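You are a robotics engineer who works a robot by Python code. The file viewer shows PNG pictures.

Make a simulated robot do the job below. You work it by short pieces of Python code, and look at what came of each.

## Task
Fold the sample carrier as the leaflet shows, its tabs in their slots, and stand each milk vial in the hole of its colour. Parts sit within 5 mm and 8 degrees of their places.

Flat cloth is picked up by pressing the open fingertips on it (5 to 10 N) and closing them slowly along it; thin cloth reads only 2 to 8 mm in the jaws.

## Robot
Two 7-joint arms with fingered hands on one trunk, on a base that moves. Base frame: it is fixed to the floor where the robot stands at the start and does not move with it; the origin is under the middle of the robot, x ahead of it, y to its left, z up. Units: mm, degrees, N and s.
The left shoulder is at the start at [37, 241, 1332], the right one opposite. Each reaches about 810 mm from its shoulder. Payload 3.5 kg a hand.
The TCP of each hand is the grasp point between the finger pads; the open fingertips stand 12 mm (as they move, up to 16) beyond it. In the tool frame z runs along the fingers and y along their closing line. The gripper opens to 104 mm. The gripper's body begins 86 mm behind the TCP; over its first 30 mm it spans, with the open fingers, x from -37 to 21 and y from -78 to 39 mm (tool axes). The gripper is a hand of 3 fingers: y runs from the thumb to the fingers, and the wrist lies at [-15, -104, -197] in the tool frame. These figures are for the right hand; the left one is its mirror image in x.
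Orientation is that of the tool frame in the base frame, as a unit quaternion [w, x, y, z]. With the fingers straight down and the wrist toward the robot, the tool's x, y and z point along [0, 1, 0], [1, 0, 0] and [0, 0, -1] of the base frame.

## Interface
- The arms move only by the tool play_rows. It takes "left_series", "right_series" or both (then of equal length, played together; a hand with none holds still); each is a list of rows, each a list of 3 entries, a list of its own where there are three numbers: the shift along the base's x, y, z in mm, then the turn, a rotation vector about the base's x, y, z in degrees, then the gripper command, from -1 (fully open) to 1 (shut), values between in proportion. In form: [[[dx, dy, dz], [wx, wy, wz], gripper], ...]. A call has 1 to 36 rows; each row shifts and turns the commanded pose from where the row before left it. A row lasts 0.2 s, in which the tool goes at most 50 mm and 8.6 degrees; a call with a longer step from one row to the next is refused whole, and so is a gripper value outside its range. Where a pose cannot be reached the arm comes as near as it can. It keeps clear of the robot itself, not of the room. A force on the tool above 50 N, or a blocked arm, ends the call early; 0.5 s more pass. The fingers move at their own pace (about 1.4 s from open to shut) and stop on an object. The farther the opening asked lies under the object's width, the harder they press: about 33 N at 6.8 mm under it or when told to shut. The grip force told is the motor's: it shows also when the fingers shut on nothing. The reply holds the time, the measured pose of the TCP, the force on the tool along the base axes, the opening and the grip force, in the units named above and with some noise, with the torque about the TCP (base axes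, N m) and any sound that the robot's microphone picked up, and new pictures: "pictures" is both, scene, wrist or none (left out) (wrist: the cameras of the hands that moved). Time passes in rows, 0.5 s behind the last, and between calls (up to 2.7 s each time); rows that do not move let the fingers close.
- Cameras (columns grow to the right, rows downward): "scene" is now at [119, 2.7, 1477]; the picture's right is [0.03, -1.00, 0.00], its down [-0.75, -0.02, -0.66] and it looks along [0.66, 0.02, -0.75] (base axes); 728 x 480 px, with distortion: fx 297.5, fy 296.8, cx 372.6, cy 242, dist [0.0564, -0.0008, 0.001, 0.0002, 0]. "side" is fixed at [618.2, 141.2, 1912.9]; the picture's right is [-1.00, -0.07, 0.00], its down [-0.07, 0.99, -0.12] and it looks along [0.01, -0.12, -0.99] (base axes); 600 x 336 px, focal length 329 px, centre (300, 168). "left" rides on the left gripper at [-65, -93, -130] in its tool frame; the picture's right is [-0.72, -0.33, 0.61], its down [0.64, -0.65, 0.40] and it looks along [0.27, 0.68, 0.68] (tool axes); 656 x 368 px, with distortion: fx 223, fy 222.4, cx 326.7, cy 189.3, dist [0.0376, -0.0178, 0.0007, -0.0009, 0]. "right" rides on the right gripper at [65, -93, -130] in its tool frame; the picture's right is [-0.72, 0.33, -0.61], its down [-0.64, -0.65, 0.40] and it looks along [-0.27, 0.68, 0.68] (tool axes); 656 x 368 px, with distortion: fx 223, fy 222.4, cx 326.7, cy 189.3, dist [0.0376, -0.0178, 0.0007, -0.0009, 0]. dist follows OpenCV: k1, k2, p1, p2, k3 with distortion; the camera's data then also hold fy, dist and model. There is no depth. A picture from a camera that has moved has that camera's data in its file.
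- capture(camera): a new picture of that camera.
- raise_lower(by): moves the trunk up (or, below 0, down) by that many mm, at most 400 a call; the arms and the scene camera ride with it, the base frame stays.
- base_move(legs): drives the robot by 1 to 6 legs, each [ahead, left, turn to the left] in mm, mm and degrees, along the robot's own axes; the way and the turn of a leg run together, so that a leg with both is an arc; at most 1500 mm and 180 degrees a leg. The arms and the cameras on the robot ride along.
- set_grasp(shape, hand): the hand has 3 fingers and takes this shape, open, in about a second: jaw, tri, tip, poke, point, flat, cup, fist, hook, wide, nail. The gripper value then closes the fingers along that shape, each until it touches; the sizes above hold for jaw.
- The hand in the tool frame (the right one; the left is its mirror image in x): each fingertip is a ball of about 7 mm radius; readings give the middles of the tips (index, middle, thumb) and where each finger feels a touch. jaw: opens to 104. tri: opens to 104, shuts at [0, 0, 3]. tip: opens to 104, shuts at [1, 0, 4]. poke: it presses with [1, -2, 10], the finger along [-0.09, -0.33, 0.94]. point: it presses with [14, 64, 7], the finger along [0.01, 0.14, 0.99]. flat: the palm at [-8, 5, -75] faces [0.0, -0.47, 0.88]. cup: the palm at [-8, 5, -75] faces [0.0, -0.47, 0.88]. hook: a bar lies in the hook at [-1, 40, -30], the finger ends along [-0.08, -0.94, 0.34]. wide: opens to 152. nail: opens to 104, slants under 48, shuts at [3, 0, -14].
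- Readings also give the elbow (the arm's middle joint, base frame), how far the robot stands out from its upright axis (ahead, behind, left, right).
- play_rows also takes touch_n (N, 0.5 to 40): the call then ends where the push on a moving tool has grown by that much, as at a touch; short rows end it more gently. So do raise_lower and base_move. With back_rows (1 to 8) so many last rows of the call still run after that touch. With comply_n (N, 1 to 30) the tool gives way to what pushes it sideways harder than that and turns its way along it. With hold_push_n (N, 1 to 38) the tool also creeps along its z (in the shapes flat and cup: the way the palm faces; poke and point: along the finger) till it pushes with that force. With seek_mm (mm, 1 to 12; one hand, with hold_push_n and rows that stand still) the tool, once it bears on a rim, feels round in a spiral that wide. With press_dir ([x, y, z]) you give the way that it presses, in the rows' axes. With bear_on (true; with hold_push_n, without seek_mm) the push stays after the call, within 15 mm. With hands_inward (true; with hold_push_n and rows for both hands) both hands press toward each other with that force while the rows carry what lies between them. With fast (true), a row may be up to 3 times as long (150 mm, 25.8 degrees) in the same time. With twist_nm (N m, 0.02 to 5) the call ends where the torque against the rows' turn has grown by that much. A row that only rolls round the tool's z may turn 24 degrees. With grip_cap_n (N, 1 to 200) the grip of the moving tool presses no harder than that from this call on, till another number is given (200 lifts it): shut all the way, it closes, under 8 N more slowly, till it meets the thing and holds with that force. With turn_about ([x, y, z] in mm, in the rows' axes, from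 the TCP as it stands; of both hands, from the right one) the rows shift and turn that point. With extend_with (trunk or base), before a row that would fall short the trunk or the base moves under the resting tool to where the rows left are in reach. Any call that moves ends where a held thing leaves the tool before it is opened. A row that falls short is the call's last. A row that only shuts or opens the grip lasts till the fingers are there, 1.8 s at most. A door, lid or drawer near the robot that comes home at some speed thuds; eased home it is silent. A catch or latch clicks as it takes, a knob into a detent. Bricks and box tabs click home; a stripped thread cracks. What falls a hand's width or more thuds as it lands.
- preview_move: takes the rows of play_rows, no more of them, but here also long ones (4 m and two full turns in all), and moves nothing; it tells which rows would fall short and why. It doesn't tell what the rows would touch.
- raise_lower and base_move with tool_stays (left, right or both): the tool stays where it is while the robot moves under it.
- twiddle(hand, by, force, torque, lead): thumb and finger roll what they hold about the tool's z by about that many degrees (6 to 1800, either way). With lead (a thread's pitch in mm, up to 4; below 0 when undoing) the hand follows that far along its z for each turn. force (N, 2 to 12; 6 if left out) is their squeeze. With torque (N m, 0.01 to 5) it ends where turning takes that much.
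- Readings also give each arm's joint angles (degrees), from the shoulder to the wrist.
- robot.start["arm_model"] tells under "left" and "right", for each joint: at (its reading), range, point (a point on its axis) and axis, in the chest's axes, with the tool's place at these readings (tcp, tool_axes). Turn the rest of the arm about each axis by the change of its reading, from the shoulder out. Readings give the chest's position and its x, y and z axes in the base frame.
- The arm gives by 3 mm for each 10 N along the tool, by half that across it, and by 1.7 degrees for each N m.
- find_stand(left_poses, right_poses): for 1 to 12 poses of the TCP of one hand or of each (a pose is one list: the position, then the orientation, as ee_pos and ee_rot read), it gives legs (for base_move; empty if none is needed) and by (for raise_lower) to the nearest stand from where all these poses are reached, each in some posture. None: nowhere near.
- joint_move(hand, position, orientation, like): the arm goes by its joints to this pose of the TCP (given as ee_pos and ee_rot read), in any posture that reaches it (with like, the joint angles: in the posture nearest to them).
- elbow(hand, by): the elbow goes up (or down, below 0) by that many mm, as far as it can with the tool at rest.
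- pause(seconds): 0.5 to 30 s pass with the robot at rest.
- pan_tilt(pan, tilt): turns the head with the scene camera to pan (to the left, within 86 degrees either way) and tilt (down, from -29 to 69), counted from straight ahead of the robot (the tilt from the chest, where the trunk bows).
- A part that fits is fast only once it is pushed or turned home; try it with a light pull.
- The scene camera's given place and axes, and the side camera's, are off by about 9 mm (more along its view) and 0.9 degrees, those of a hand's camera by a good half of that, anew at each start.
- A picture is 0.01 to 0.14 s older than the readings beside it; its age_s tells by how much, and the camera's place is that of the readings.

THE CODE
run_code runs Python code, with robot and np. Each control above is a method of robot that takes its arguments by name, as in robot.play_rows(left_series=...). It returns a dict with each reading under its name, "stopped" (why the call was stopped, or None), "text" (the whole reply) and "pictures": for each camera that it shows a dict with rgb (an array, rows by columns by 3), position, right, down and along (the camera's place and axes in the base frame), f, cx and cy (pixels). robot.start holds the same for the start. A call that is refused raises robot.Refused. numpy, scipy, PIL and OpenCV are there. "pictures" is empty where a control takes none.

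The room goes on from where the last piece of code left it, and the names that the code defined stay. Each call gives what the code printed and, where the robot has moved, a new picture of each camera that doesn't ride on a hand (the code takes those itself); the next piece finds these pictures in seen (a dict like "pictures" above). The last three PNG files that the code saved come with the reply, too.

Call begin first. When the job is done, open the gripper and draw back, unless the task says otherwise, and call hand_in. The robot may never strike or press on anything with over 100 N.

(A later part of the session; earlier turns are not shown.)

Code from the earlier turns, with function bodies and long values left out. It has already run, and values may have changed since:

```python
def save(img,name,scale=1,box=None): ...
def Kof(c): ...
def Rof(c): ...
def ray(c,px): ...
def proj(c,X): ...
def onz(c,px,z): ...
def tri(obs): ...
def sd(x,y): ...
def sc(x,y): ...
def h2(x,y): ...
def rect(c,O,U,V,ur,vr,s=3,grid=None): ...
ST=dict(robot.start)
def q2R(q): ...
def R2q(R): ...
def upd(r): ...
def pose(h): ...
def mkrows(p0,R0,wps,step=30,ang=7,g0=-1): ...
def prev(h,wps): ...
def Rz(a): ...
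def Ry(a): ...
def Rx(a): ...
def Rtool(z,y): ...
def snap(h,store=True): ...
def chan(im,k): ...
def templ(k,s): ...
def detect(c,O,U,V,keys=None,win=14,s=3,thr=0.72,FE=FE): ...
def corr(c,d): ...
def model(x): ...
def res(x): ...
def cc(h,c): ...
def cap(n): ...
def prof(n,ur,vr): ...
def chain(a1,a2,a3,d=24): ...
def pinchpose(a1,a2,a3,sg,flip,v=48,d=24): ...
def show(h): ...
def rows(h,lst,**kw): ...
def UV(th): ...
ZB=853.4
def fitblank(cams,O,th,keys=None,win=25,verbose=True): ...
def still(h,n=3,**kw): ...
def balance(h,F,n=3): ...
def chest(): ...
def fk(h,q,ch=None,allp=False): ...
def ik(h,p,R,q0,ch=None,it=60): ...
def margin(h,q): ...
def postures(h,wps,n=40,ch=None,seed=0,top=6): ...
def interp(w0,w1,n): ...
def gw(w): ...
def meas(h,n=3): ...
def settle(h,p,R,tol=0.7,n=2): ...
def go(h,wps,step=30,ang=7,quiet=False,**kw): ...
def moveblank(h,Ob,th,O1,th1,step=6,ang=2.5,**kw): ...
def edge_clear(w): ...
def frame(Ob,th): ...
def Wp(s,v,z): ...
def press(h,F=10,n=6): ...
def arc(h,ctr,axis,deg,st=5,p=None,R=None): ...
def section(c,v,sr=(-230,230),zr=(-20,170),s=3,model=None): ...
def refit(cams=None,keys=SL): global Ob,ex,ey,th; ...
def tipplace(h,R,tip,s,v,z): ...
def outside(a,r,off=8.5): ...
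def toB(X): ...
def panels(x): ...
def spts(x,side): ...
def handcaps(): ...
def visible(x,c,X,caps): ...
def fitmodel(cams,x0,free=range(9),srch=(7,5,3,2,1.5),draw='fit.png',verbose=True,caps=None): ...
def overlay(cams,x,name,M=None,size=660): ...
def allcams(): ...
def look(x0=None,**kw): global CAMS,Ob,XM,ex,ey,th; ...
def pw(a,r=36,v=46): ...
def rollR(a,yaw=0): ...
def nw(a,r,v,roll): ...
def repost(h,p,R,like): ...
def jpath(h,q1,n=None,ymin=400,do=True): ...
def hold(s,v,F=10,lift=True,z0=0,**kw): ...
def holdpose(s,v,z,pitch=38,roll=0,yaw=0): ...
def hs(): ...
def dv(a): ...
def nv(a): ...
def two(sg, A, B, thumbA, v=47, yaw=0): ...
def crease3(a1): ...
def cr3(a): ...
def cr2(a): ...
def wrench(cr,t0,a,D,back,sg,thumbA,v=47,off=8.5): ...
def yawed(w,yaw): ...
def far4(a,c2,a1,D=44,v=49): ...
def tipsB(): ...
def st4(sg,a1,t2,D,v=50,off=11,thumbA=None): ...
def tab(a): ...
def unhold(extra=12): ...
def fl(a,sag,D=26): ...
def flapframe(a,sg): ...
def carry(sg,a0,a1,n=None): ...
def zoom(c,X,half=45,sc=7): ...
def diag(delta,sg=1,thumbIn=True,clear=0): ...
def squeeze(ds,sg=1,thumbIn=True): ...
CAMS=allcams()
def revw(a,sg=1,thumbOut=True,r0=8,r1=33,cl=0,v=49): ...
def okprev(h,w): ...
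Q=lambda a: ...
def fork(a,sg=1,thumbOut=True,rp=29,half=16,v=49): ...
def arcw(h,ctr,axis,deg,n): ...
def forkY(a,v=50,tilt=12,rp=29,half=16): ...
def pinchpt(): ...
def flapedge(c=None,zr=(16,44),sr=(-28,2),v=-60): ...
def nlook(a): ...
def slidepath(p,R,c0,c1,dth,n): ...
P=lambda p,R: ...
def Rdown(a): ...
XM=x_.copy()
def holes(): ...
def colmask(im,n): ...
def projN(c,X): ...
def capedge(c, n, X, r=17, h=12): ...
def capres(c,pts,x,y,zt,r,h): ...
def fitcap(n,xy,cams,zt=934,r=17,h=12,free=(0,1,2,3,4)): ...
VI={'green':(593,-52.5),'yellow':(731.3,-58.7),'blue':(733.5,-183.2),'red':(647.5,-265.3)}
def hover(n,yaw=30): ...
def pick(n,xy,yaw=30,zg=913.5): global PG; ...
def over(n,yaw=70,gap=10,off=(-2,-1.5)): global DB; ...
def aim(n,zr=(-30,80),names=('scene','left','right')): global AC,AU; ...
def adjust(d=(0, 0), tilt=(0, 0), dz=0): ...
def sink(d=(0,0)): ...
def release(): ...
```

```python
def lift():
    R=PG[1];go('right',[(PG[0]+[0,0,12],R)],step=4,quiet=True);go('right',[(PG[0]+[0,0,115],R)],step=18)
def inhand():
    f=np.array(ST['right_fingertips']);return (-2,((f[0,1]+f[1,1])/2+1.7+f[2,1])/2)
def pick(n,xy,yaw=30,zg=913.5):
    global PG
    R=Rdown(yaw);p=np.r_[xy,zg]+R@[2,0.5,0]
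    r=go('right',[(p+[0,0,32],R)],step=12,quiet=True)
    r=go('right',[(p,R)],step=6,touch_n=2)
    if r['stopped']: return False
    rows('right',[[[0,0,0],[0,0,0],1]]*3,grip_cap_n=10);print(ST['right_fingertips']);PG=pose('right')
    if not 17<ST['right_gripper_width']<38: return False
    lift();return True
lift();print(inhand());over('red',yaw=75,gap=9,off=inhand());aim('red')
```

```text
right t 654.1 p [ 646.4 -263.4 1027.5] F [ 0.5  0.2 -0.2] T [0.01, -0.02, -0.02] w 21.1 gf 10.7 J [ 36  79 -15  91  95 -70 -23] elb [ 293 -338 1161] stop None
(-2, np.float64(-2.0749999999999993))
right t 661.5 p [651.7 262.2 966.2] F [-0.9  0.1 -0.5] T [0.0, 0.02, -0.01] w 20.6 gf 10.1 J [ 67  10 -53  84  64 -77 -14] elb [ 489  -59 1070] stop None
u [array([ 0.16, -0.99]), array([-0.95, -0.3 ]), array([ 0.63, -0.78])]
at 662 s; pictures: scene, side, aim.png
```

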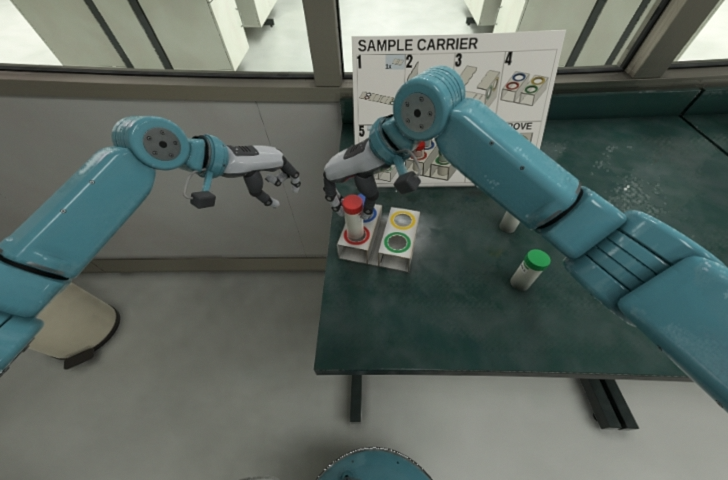

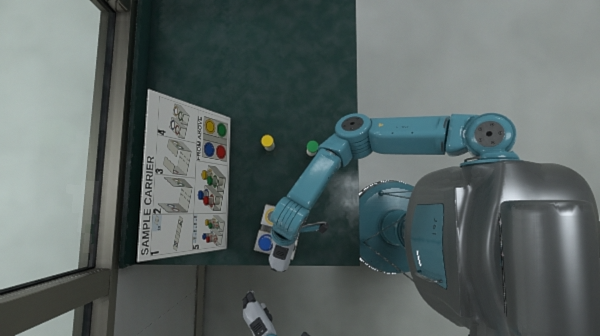

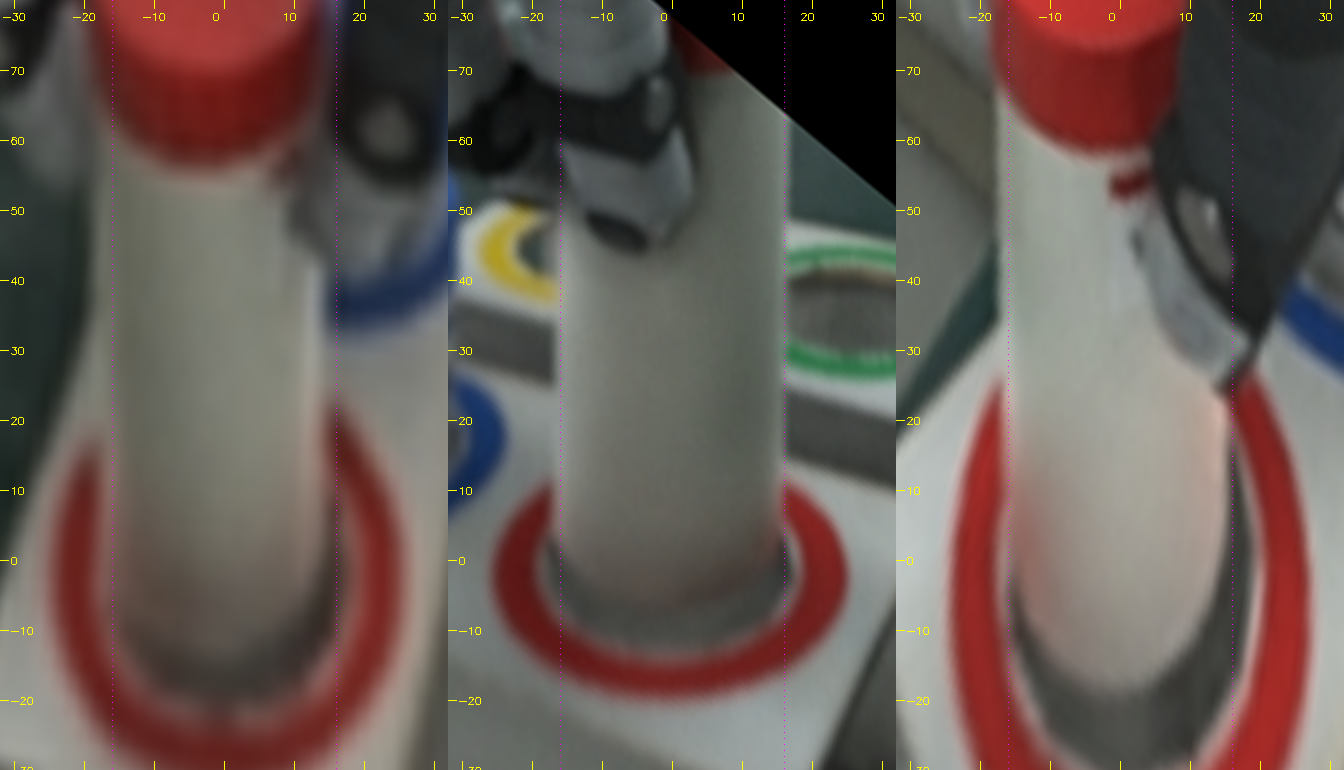

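```python
adjust(d=(0.3,-3.0),tilt=(0,0.8),dz=-1);aim('red')
```

```text
right t 662.9 p [649.9 259.7 967.8] F [-0.3 -0.2 -0.7] T [0.03, -0.02, 0.03] w 20.6 gf 9.9 J [ 68  12 -54  85  65 -76 -13] elb [ 488  -70 1068] stop None
u [array([ 0.16, -0.99]), array([-0.95, -0.3 ]), array([ 0.64, -0.76])]
at 663 s; pictures: scene, side, aim.png
```

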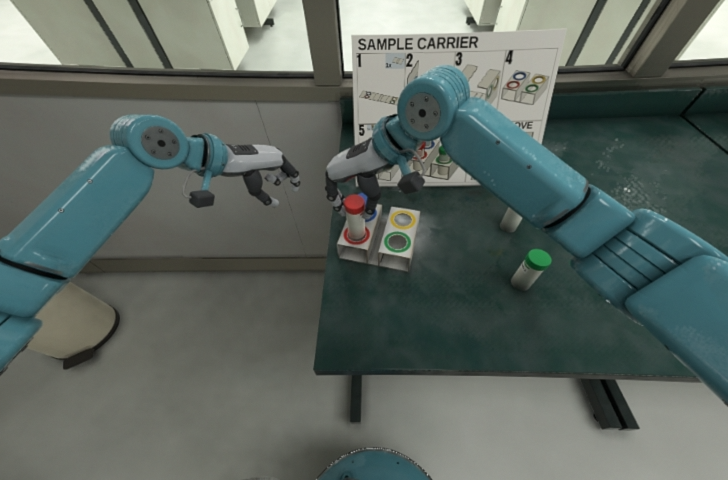

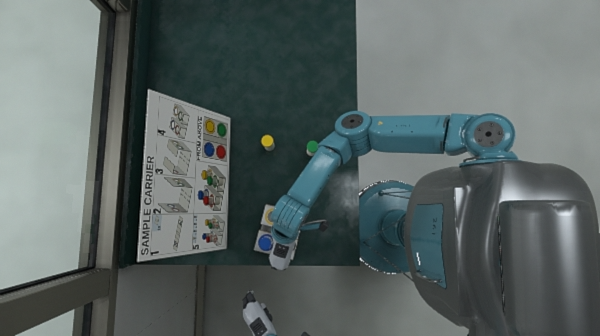

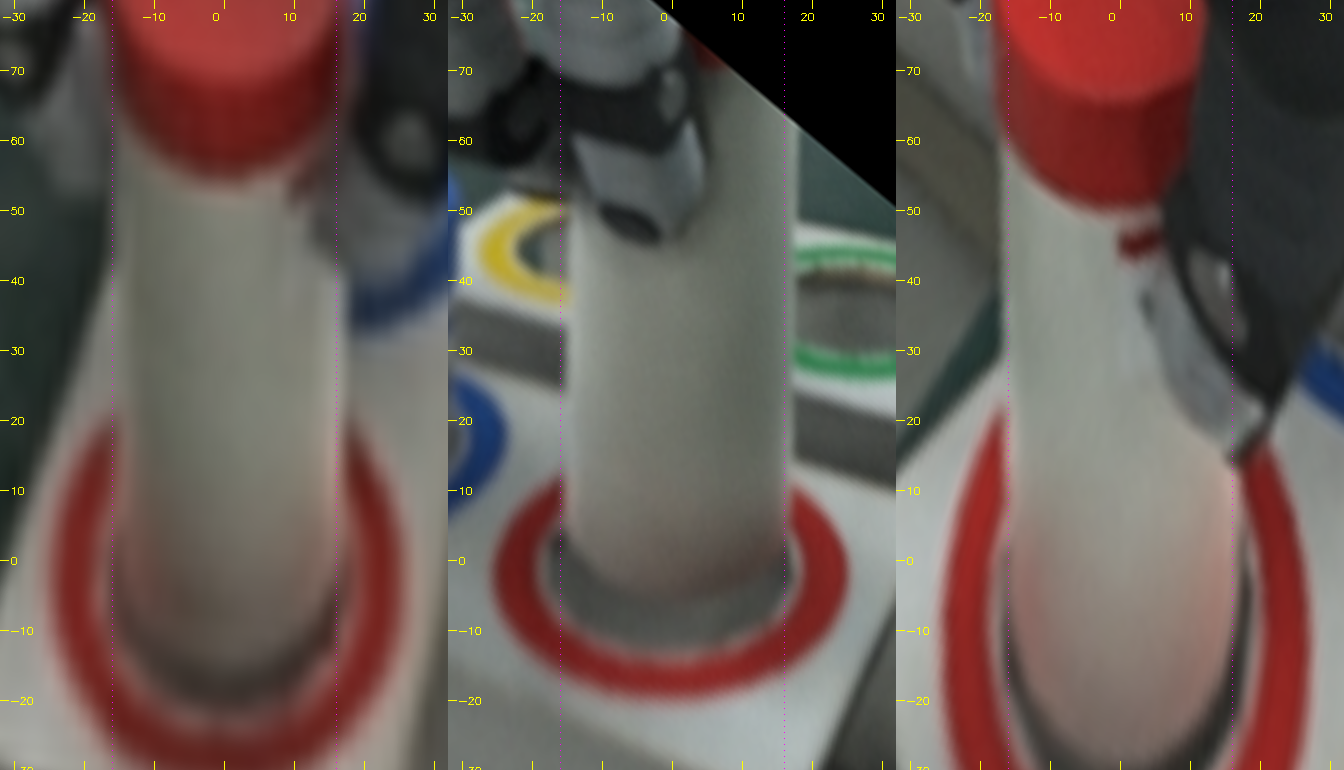

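```python
ok=sink((1.0,0.3))
if ok and release():
    o=hover('yellow',yaw=30)
    look(free=range(3),srch=(4,3,2),draw=None);HO=holes()
    save(np.hstack([zoom(CAMS[0],Wp(0,0,40),60,5),zoom(CAMS[2],Wp(0,0,40),150,2)]),'z.png',1)
else: aim('red')
```

```text
right t 665.4 p [651.8 256.7 950.9] F [ 0.  -0.7 -0.3] T [-0.01, 0.03, -0.01] w 20.8 gf 10.3 J [ 67  12 -55  84  64 -75 -15] elb [ 486  -70 1066] stop None
   >> ["stopped in row 19 (right hand): the force on the tool changed by as much as was asked; the commanded pose now lies on the row's line, as far along as the tool got"]
right t 669.7 p [652.6 257.7 915.5] F [0.7 0.3 1.3] T [0.01, 0.01, 0.03] w 22.6 gf 10.3 J [ 63  12 -56  82  63 -71 -17] elb [ 477  -68 1049] stop stopped in row 19 (right hand): the force on the tool changed by as much as was asked; the commanded pose now lies on the row's line, as far along as the tool got
foot at -0.3
right t 671.4 p [652.6 257.7 915.3] F [0.4 0.4 0.2] T [0.03, 0.0, 0.01] w 46.5 gf 0.0 J [ 63  12 -56  82  63 -71 -17] elb [ 476  -66 1049] stop None
right t 674.4 p [ 650.4  257.6 1027. ] F [0.5 0.5 1. ] T [0.04, 0.0, -0.02] w 46.5 gf 0.2 J [ 74  10 -51  85  68 -83 -11] elb [ 505  -59 1100] stop None
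right t 677.9 p [733.4 -56.3 975.5] F [-0.2 -1.   0.6] T [-0.03, 0.0, -0.02] w 61.5 gf 0.1 J [ 57  47 -36  94  62 -74   2] elb [ 412 -242 1079] stop None
yellow [730.9 -58. ] [(array([731.7, -58.9]), np.float64(0.3)), (array([728.6, -57.4]), np.float64(0.59)), (array([731.9, -58.9]), np.float64(0.21))]
fit [673.9 212.7 -99.5  92.   88.7  91.3  90.7  90.5  89.8] sd [0.1 0.1 0.1] n [160, 142, 144, 89] med 0.25
at 678 s; pictures: scene, side, r.png, z.png
```

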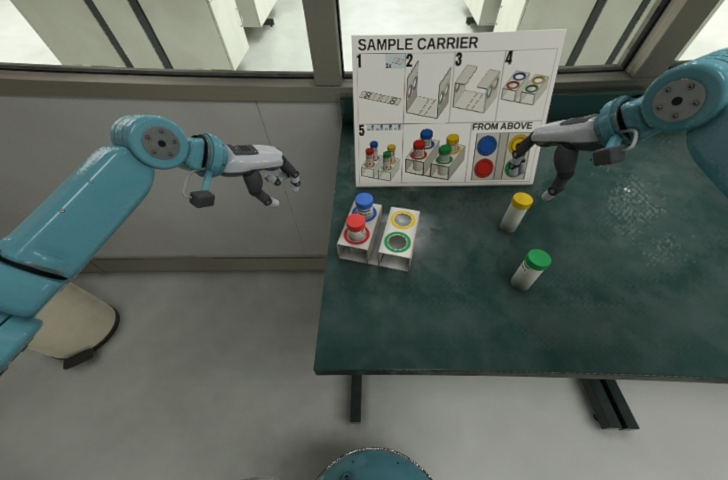

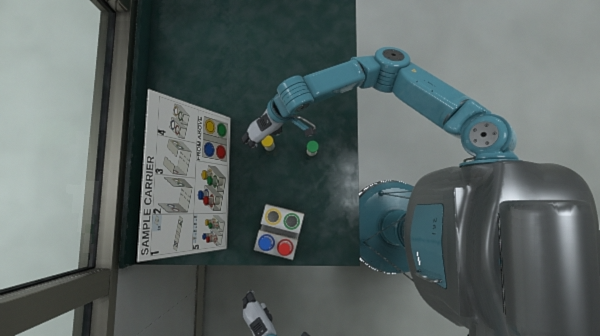

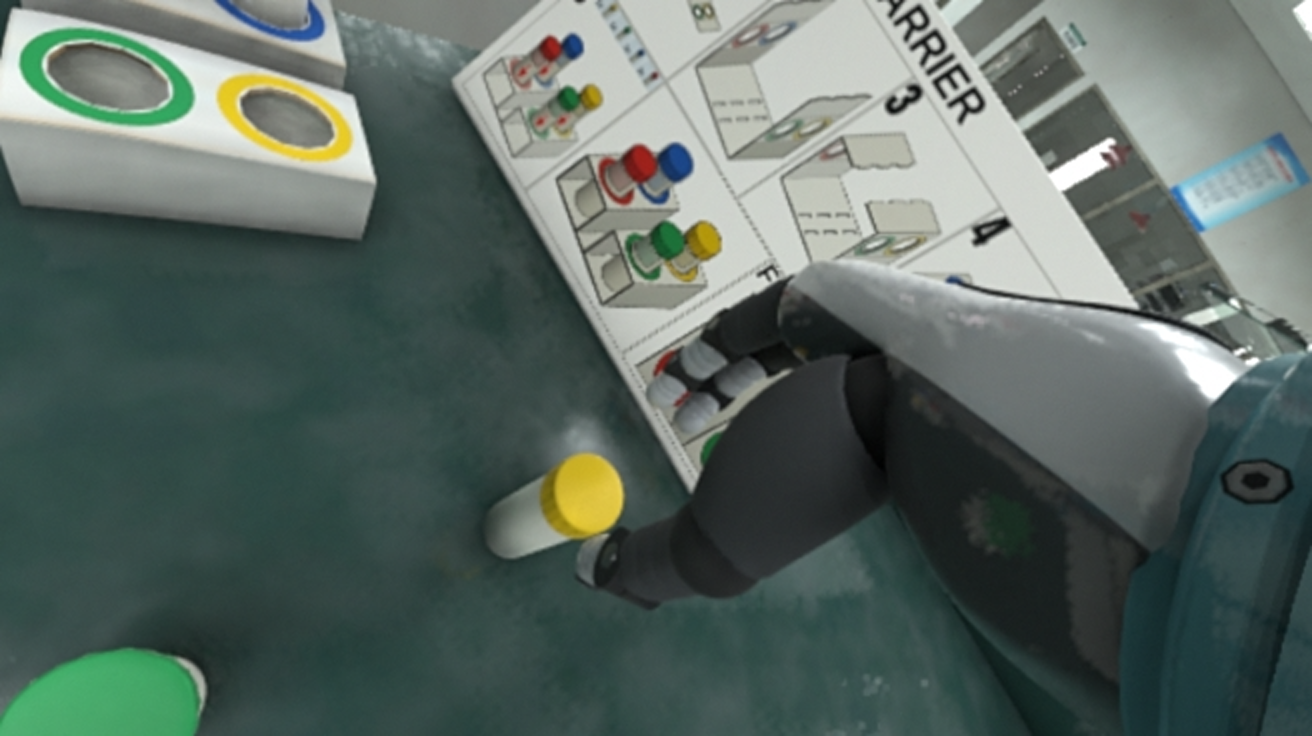

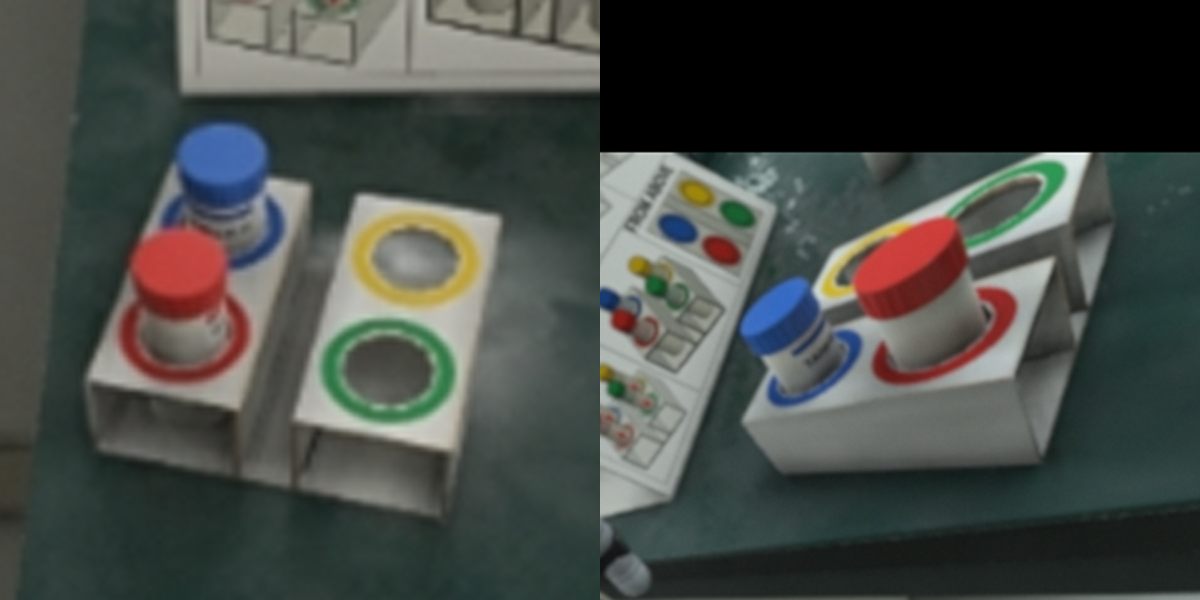

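```python
RL=Rdown(-48)@Rx(-14);wl=[(np.array([725,400,1005.]),RL)];assert okprev('left',wl);go('left',wl,step=25,quiet=True)
c=cap('scene');x,e=fitcap('yellow',VI['yellow'],[c],zt=934.5,r=17.5,h=14,free=(0,1));print(x.round(1),e)
VI['yellow']=(731.7,-58.8)
if np.linalg.norm(x[:2]-VI['yellow'])<2.5 and pick('yellow',VI['yellow']):
    print(inhand());over('yellow',yaw=65,gap=9,off=inhand());aim('yellow')
```

```text
[731.8 -58.9 934.5  17.5  14. ] 0.3065864912685896
right t 682.7 p [730.8 -58.  913.1] F [ 0.4 -0.5  0.6] T [0.02, -0.01, -0.02] w 61.5 gf 0.0 J [ 51  46 -37  91  59 -67   0] elb [ 401 -242 1057] stop None
right t 684.8 p [730.9 -58.2 913.4] F [ 0.3 -0.2  0.1] T [0.02, 0.01, 0.02] w 24.6 gf 6.9 J [ 51  46 -37  91  59 -67   0] elb [ 401 -242 1057] stop None
[[5.8, 19.8, 4.5], [-11.0, 16.9, 3.7], [0.4, -22.6, 3.5]]
right t 687.4 p [ 731.7  -58.7 1028.4] F [-0.3 -0.5 -1. ] T [-0.01, 0.0, 0.0] w 25.0 gf 10.1 J [ 64  47 -34  94  64 -82   3] elb [ 427 -242 1101] stop None
(-2, np.float64(-1.6000000000000014))
right t 692.7 p [694.1 170.5 970.8] F [0.4 0.3 0.1] T [0.01, -0.02, 0.03] w 24.6 gf 9.9 J [ 67  22 -49  86  66 -78 -13] elb [ 482 -118 1072] stop None
u [array([-0.07, -1.  ]), array([-0.95, -0.33]), array([ 0.5 , -0.87])]
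at 693 s; pictures: scene, side, aim.png
```

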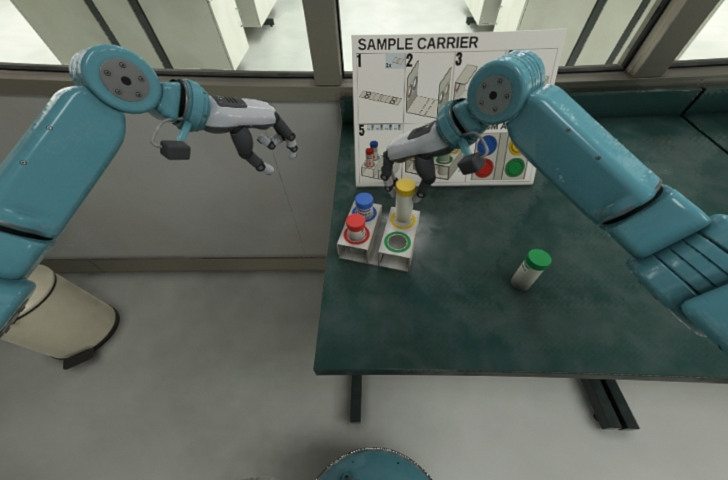

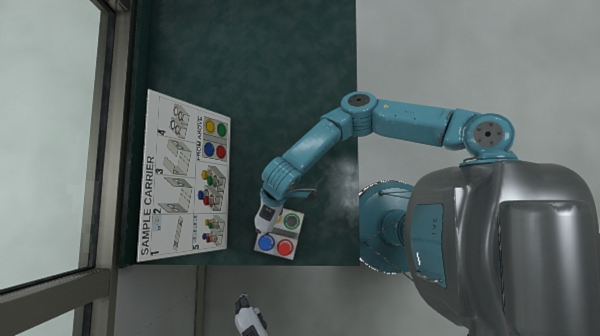

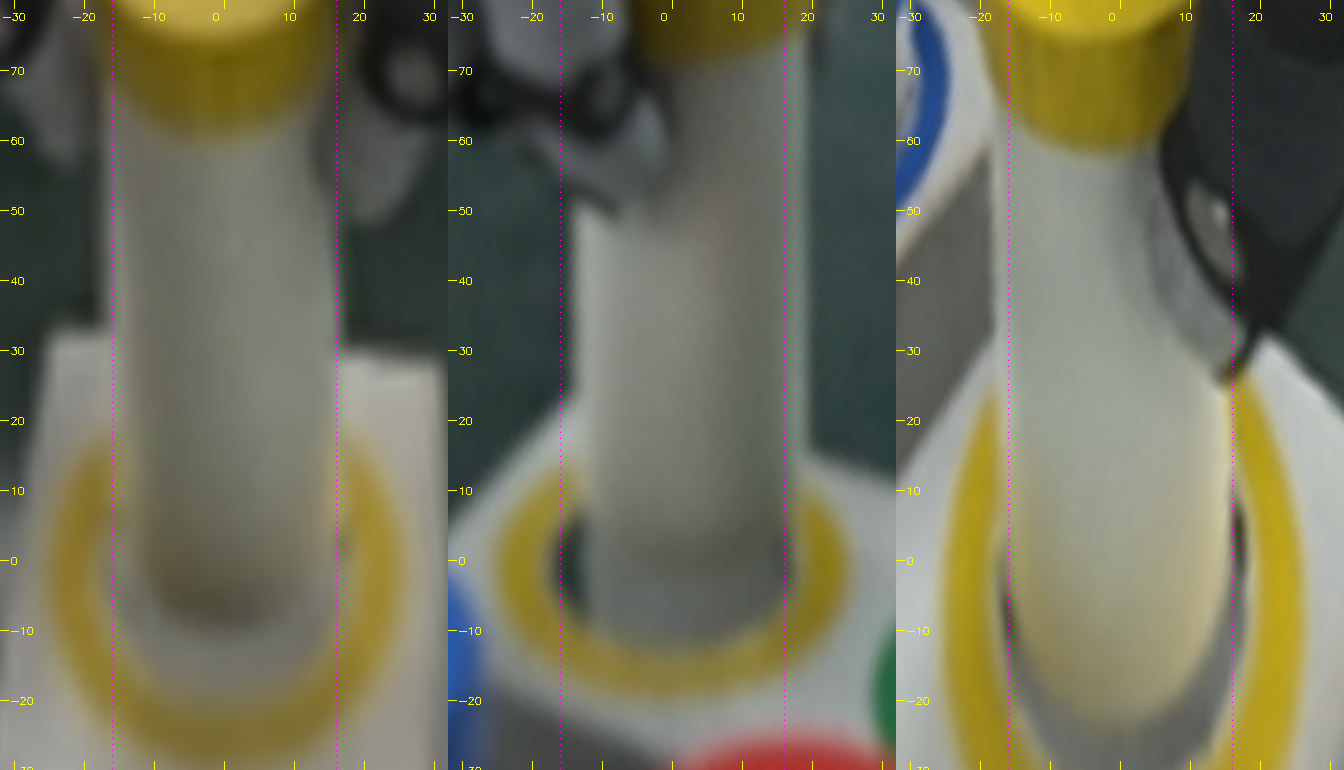

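```python
adjust(d=(2.7,0),dz=-3);aim('yellow')
```

```text
right t 694.1 p [696.8 169.  966.6] F [ 0.3  0.3 -0.6] T [0.04, 0.04, 0.02] w 24.6 gf 9.6 J [ 67  21 -49  85  66 -77 -14] elb [ 480 -117 1072] stop None
u [array([-0.07, -1.  ]), array([-0.95, -0.33]), array([ 0.51, -0.86])]
at 694 s; pictures: scene, side, aim.png
```

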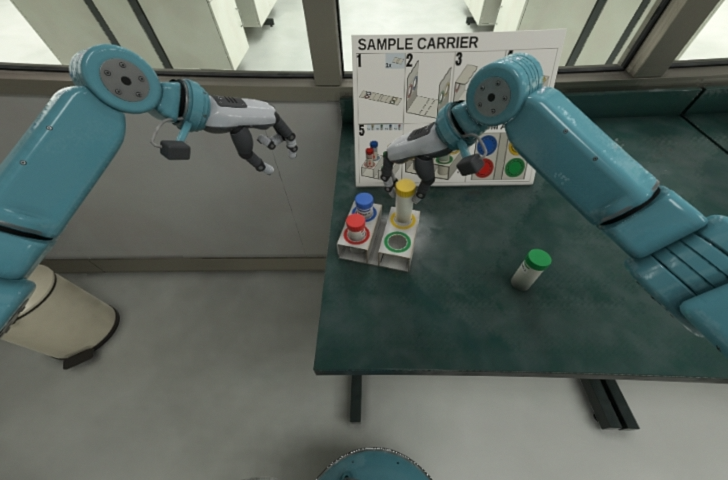

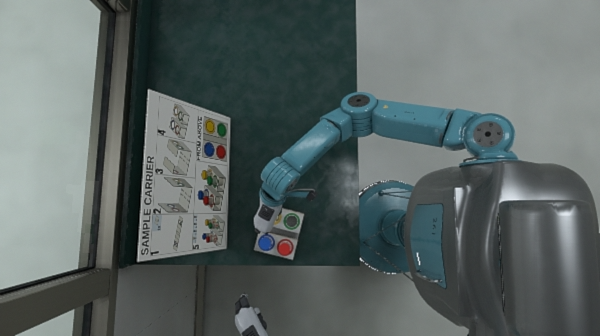

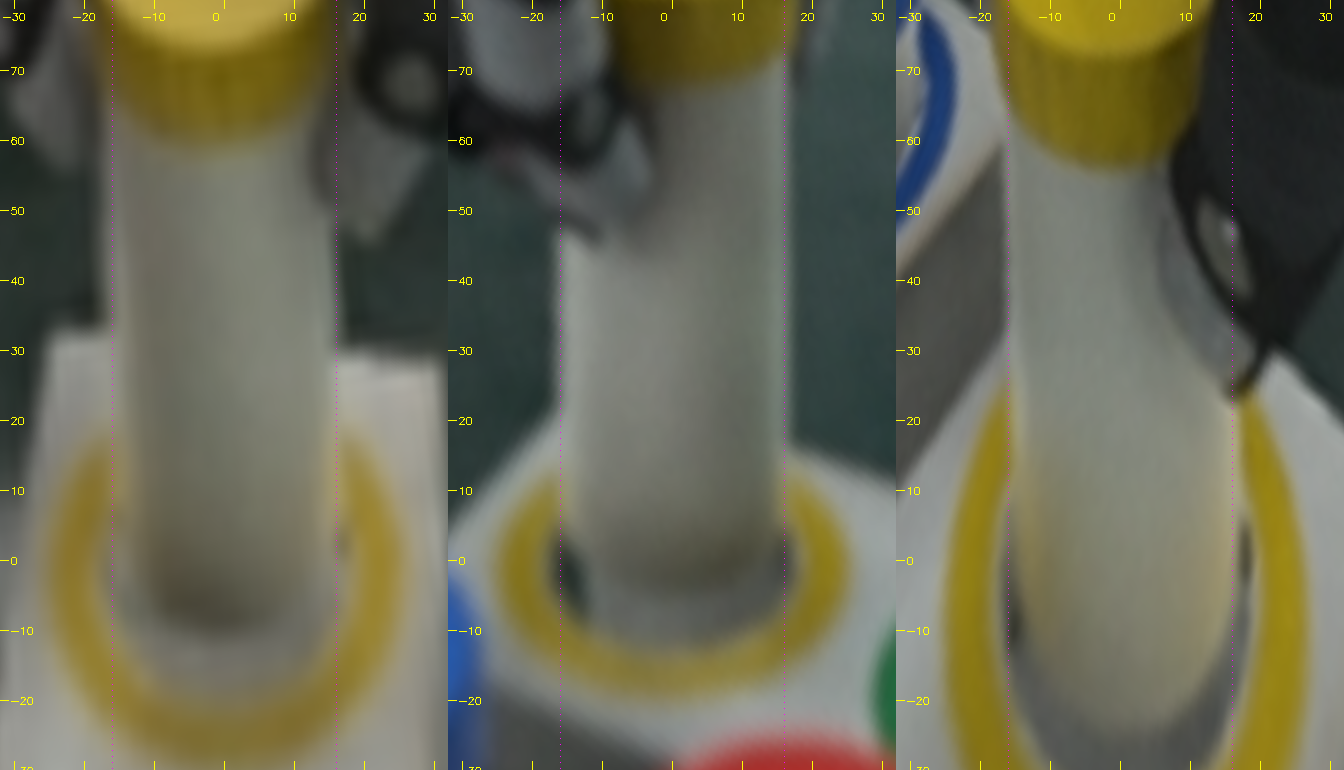

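```python
ok=sink((0.1,0.0))
if ok and release():
    o=hover('green',yaw=30)
    look(free=range(3),srch=(4,3,2),draw=None);HO=holes()
    save(np.hstack([zoom(CAMS[0],Wp(0,0,40),60,5),zoom(CAMS[2],Wp(0,0,40),100,3)]),'z.png',1)
else: aim('yellow')
```

```text
right t 696.4 p [697.4 169.3 951.6] F [ 0.6  0.6 -1.2] T [-0.02, 0.02, -0.01] w 24.6 gf 10.2 J [ 65  21 -49  85  65 -76 -15] elb [ 478 -118 1064] stop None
   >> ["stopped in row 18 (right hand): the force on the tool changed by as much as was asked; the commanded pose now lies on the row's line, as far along as the tool got"]
right t 700.5 p [697.  169.1 916.7] F [-0.4  0.2  0.7] T [0.02, 0.0, 0.02] w 24.9 gf 10.1 J [ 62  21 -50  83  63 -72 -17] elb [ 469 -116 1049] stop stopped in row 18 (right hand): the force on the tool changed by as much as was asked; the commanded pose now lies on the row's line, as far along as the tool got
foot at 0.4
right t 702.2 p [697.1 169.1 916.4] F [ 0.1 -0.6  0.4] T [0.03, -0.02, 0.02] w 47.3 gf 0.0 J [ 62  21 -50  83  63 -72 -17] elb [ 469 -116 1049] stop None
right t 705.3 p [ 697.3  168.6 1028. ] F [-0.4 -0.2 -0.3] T [-0.01, -0.03, 0.01] w 47.5 gf 0.1 J [ 73  20 -46  86  68 -84 -11] elb [ 496 -112 1102] stop None
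right t 708.2 p [592.7 -50.1 972.6] F [0.7 0.1 0.1] T [0.0, 0.04, 0.02] w 58.5 gf 0.0 J [ 37  66 -27 129  63 -72  23] elb [ 325 -312 1099] stop None
green [592.  -51.6] [(array([593.1, -51.7]), np.float64(0.15)), None, (array([591.9, -53.2]), np.float64(0.41))]
fit [673.3 212.9 -99.6  92.   88.7  91.3  90.7  90.5  89.8] sd [0.1 0.1 0.1] n [156, 142, 154, 171] med 0.25
at 708 s; pictures: scene, side, r.png, z.png
```

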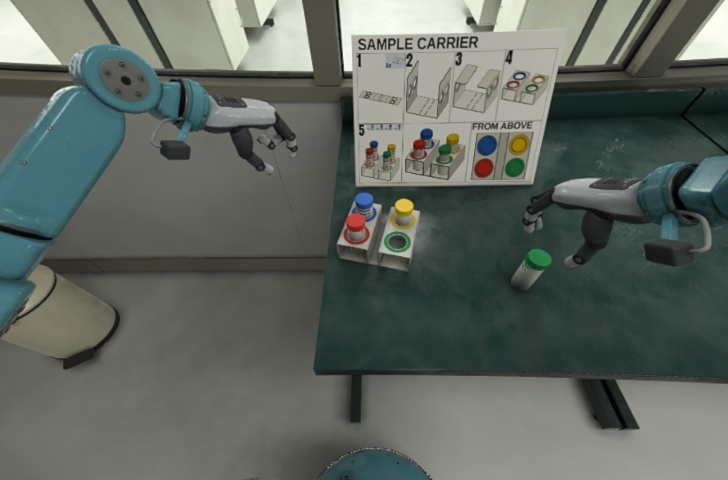

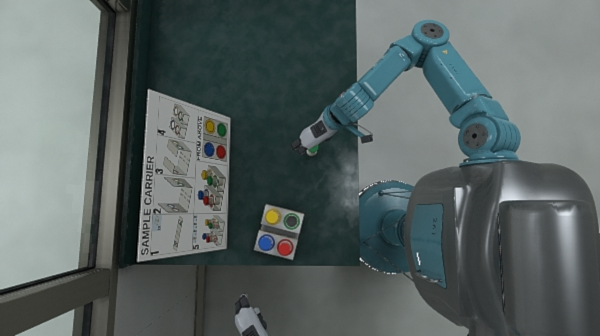

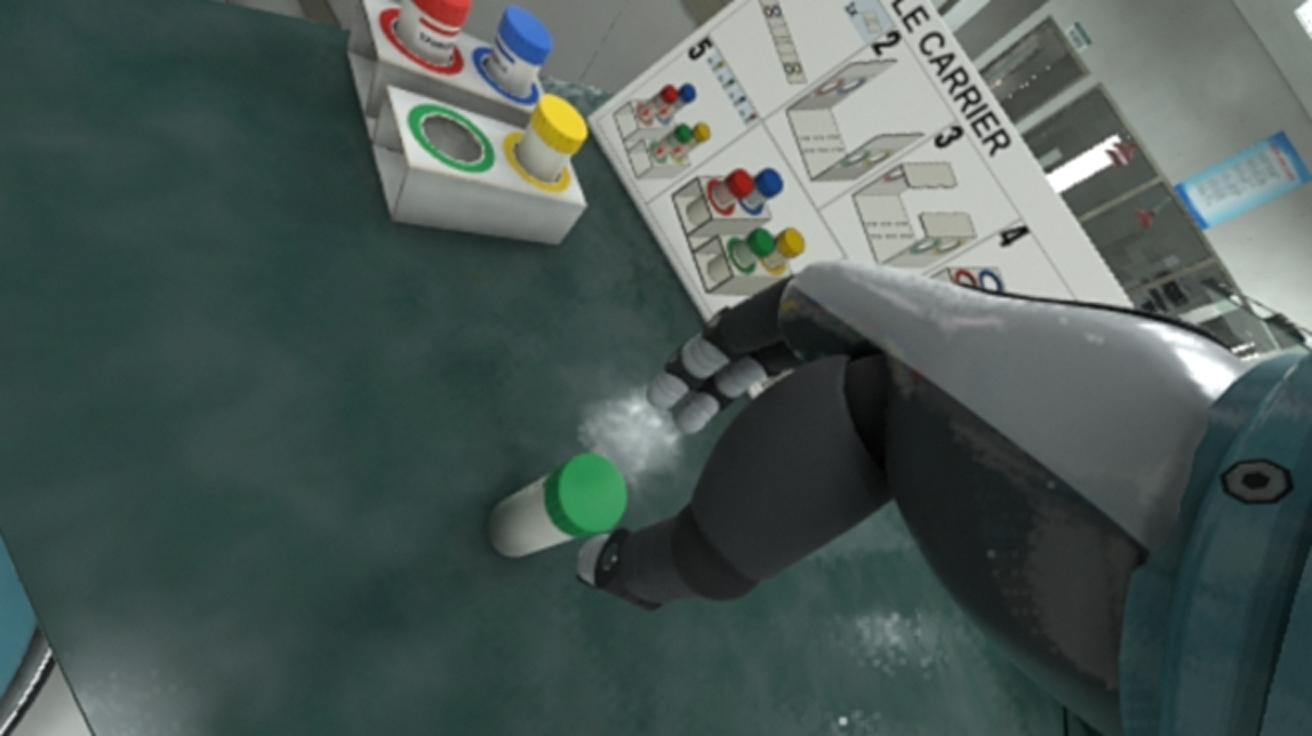

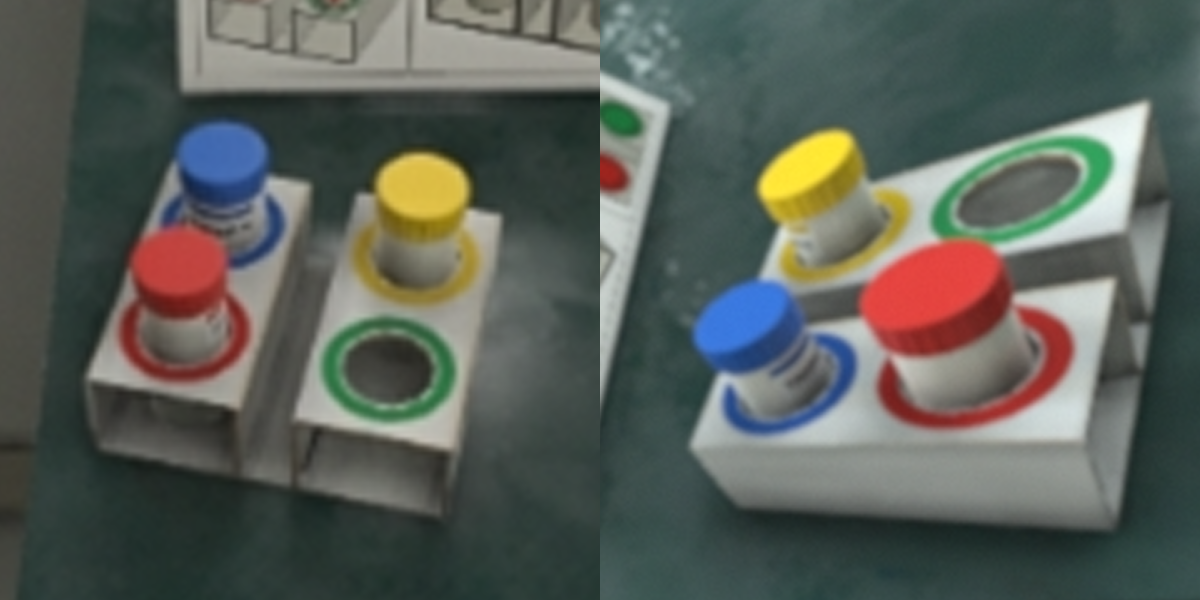

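```python
VI['green']=(592.4,-52.5)
if pick('green',VI['green']):
    print(inhand());over('green',yaw=68,gap=8,off=inhand());aim('green')
```

```text
right t 710.9 p [591.1 -50.6 915.3] F [ 0.  -0.9 -1.2] T [-0.01, -0.02, 0.04] w 58.5 gf 0.1 J [ 29  65 -30 126  55 -64  22] elb [ 308 -308 1080] stop None
right t 713.1 p [591.1 -50.5 915.3] F [0.4 0.  0.2] T [0.0, 0.01, -0.01] w 24.2 gf 10.1 J [ 29  65 -30 126  55 -64  22] elb [ 308 -308 1080] stop None
[[5.5, 18.9, 3.9], [-11.1, 17.7, 4.4], [-0.3, -21.0, 3.6]]
right t 715.7 p [ 592.4  -50.4 1029.1] F [-0.4 -0.5 -0.3] T [0.01, 0.01, -0.03] w 23.8 gf 9.7 J [ 47  65 -25 129  70 -81  23] elb [ 340 -308 1115] stop None
(-2, np.float64(-0.5000000000000018))
right t 721.1 p [634.9 177.7 972.1] F [ 0.   0.5 -0.5] T [0.01, 0.01, 0.04] w 23.9 gf 10.2 J [ 63  25 -49 101  65 -80  -6] elb [ 468 -135 1056] stop None
u [array([-0.06, -1.  ]), array([-0.99, -0.14]), array([ 0.56, -0.83])]
at 721 s; pictures: scene, side, aim.png
```

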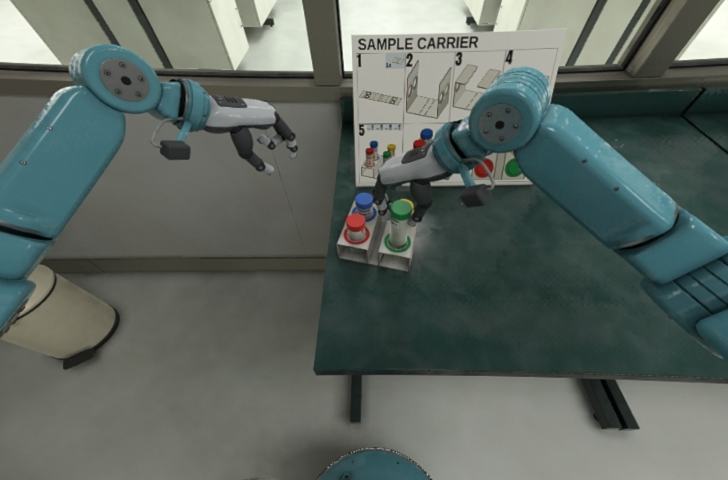

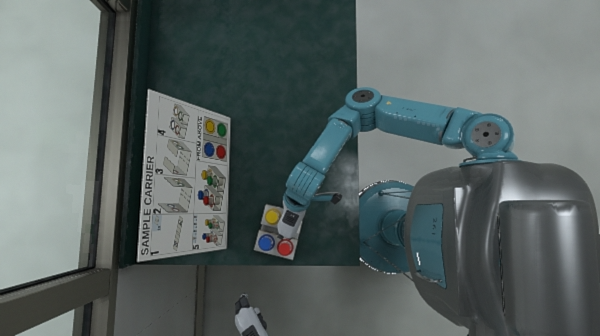

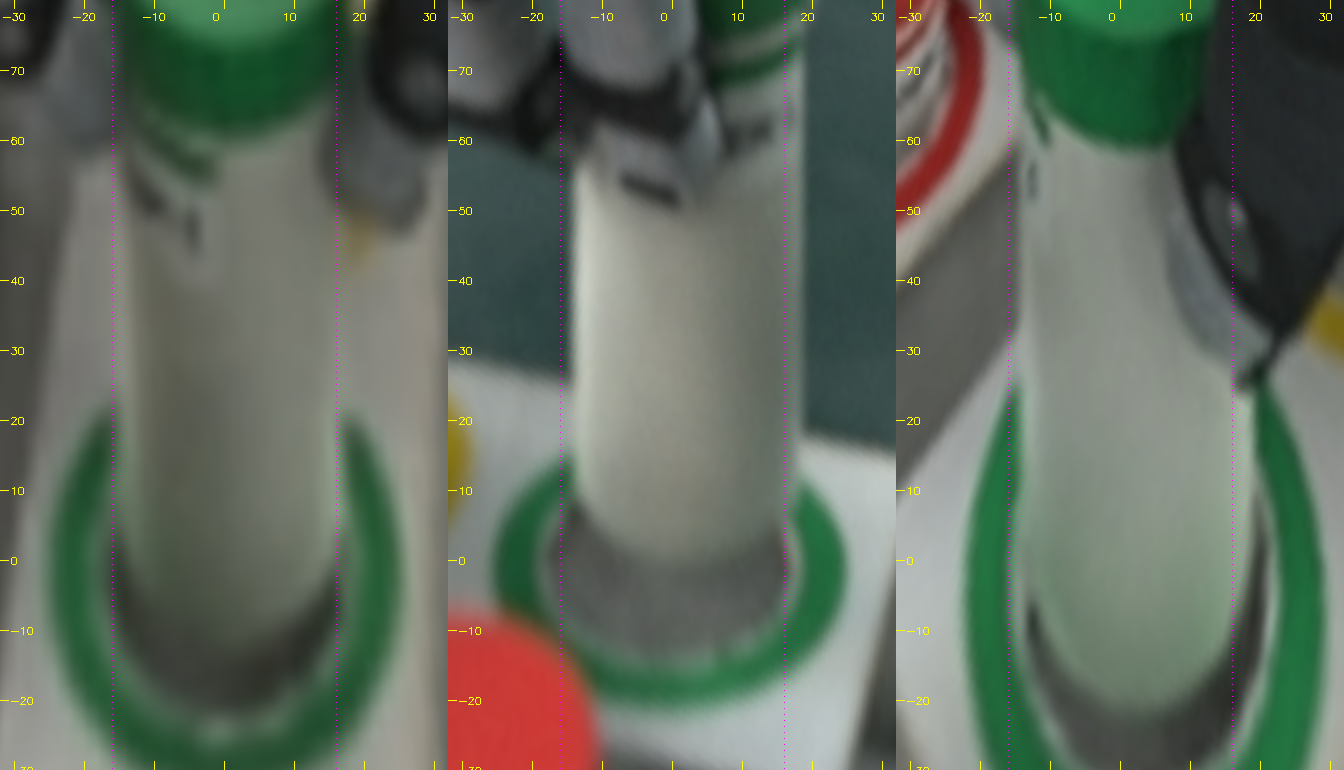

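```python
adjust(d=(2.3,0.2),dz=-3);aim('green')
```

```text
right t 722.4 p [636.9 179.  967.1] F [ 0.4 -0.9 -1. ] T [0.02, 0.0, -0.04] w 23.9 gf 10.1 J [ 63  25 -50 101  64 -80  -6] elb [ 467 -135 1056] stop None
u [array([-0.06, -1.  ]), array([-0.99, -0.14]), array([ 0.55, -0.84])]
at 722 s; pictures: scene, side, aim.png
```

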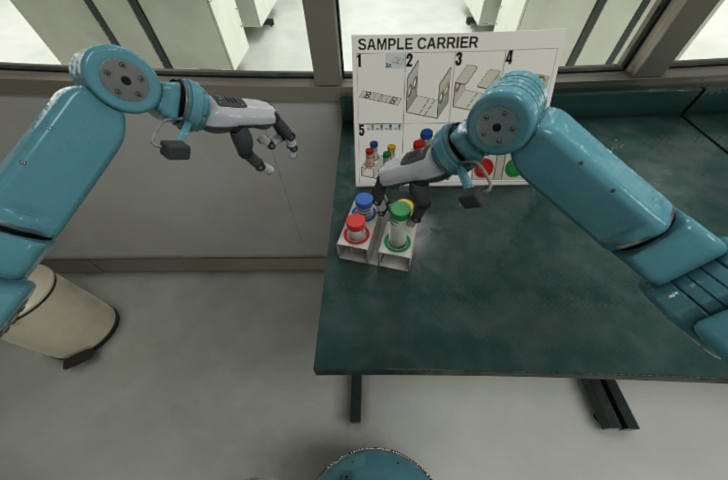

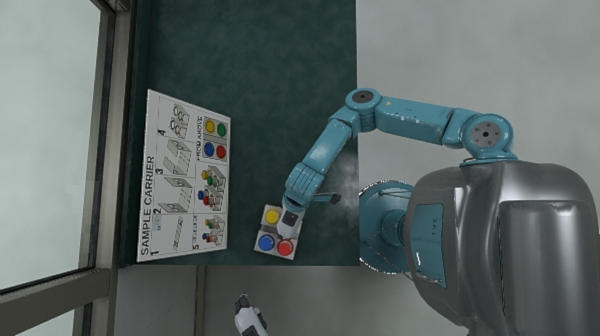

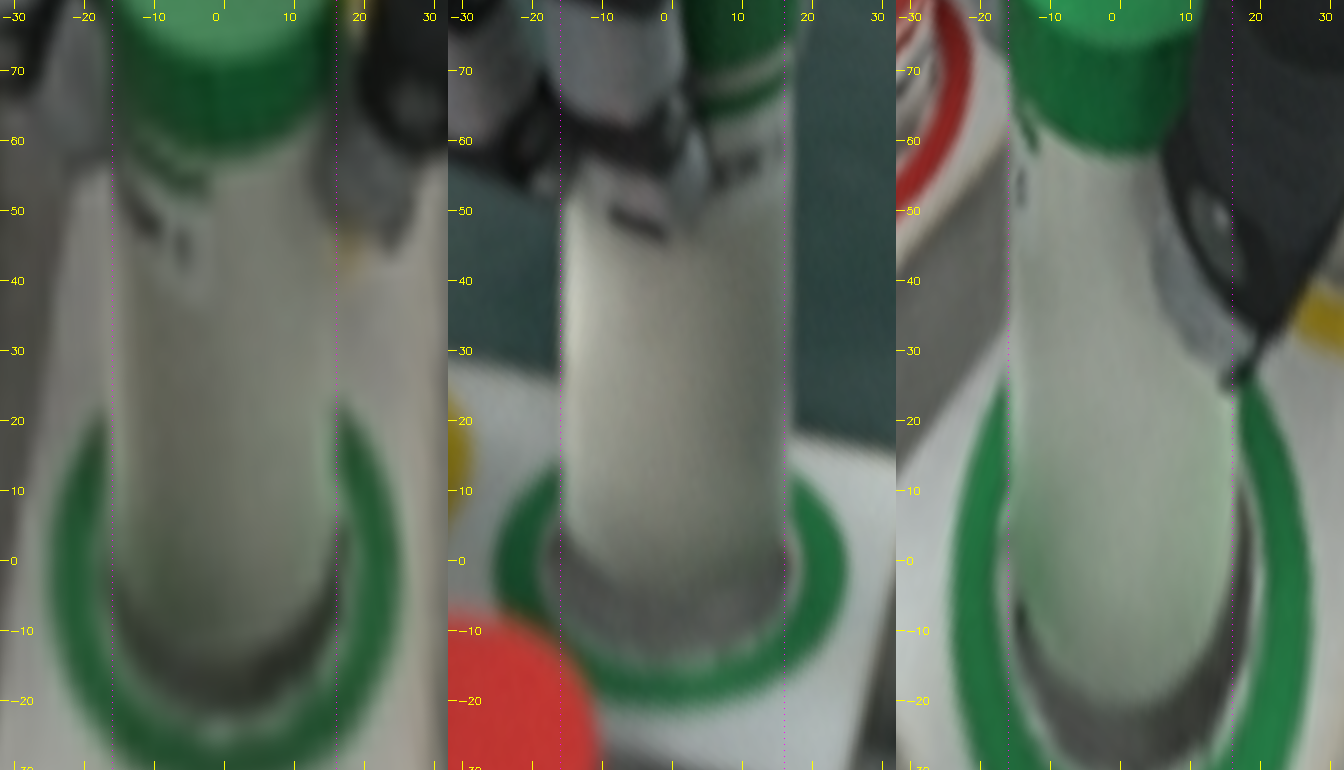

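```python
ok=sink((1.1,-0.5))
if ok and release():
    w=[(np.array([600,60,1020.]),Rdown(45))];assert okprev('right',w);go('right',w,step=30)
    upd(robot.pause(seconds=2))
    look(free=range(3),srch=(4,3,2),draw=None);HO=holes()
    x_=fitmodel(CAMS,XM,srch=(3,2,1.5),draw='fit.png');print(x_.round(1))
    save(CAMS[3]['rgb'],'r.png',2)
else: aim('green')
```

```text
right t 724.7 p [638.8 177.5 954.1] F [-0.3 -0.7  0. ] T [-0.02, 0.0, -0.01] w 23.9 gf 10.3 J [ 61  25 -50 100  64 -78  -7] elb [ 462 -138 1048] stop None
   >> ["stopped in row 19 (right hand): the force on the tool changed by as much as was asked; the commanded pose now lies on the row's line, as far along as the tool got"]
right t 729.1 p [638.1 180.  916.2] F [0.1 0.  1. ] T [0.01, -0.03, 0.01] w 24.0 gf 10.1 J [ 58  25 -52  98  61 -74 -10] elb [ 450 -138 1032] stop stopped in row 19 (right hand): the force on the tool changed by as much as was asked; the commanded pose now lies on the row's line, as far along as the tool got
foot at -2.0
right t 730.8 p [638.2 180.  915.9] F [ 0.6  0.3 -0.1] T [-0.02, -0.01, 0.02] w 45.4 gf 0.0 J [ 57  25 -52  98  61 -74 -10] elb [ 450 -138 1032] stop None
right t 733.9 p [ 638.4  181.1 1028.7] F [ 0.2  1.1 -1.2] T [0.0, 0.01, -0.02] w 45.8 gf 0.1 J [ 69  23 -47 100  68 -86  -3] elb [ 486 -123 1086] stop None
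right t 735.4 p [ 599.2   59.2 1017.8] F [-0.1  0.7 -0.2] T [-0.02, 0.06, 0.02] w 45.8 gf 0.2 J [ 57  45 -37 125  64 -87  19] elb [ 416 -235 1072] stop None
fit [673.7 212.5 -99.5  92.   88.7  91.3  90.7  90.5  89.8] sd [0.1 0.1 0.1] n [141, 142, 140, 153] med 0.26
fit [674.1 215.4 -99.5  95.6  84.1 104.5  87.   93.8  90. ] sd [0.1 0.5 0.1 0.7 0.8 2.1 0.7 0.7 1.5] n [147, 142, 140, 150] med 0.25
[674.1 215.4 -99.5  95.6  84.1 104.5  87.   93.8  90. ]
at 737 s; pictures: scene, side, fit.png, r.png
```

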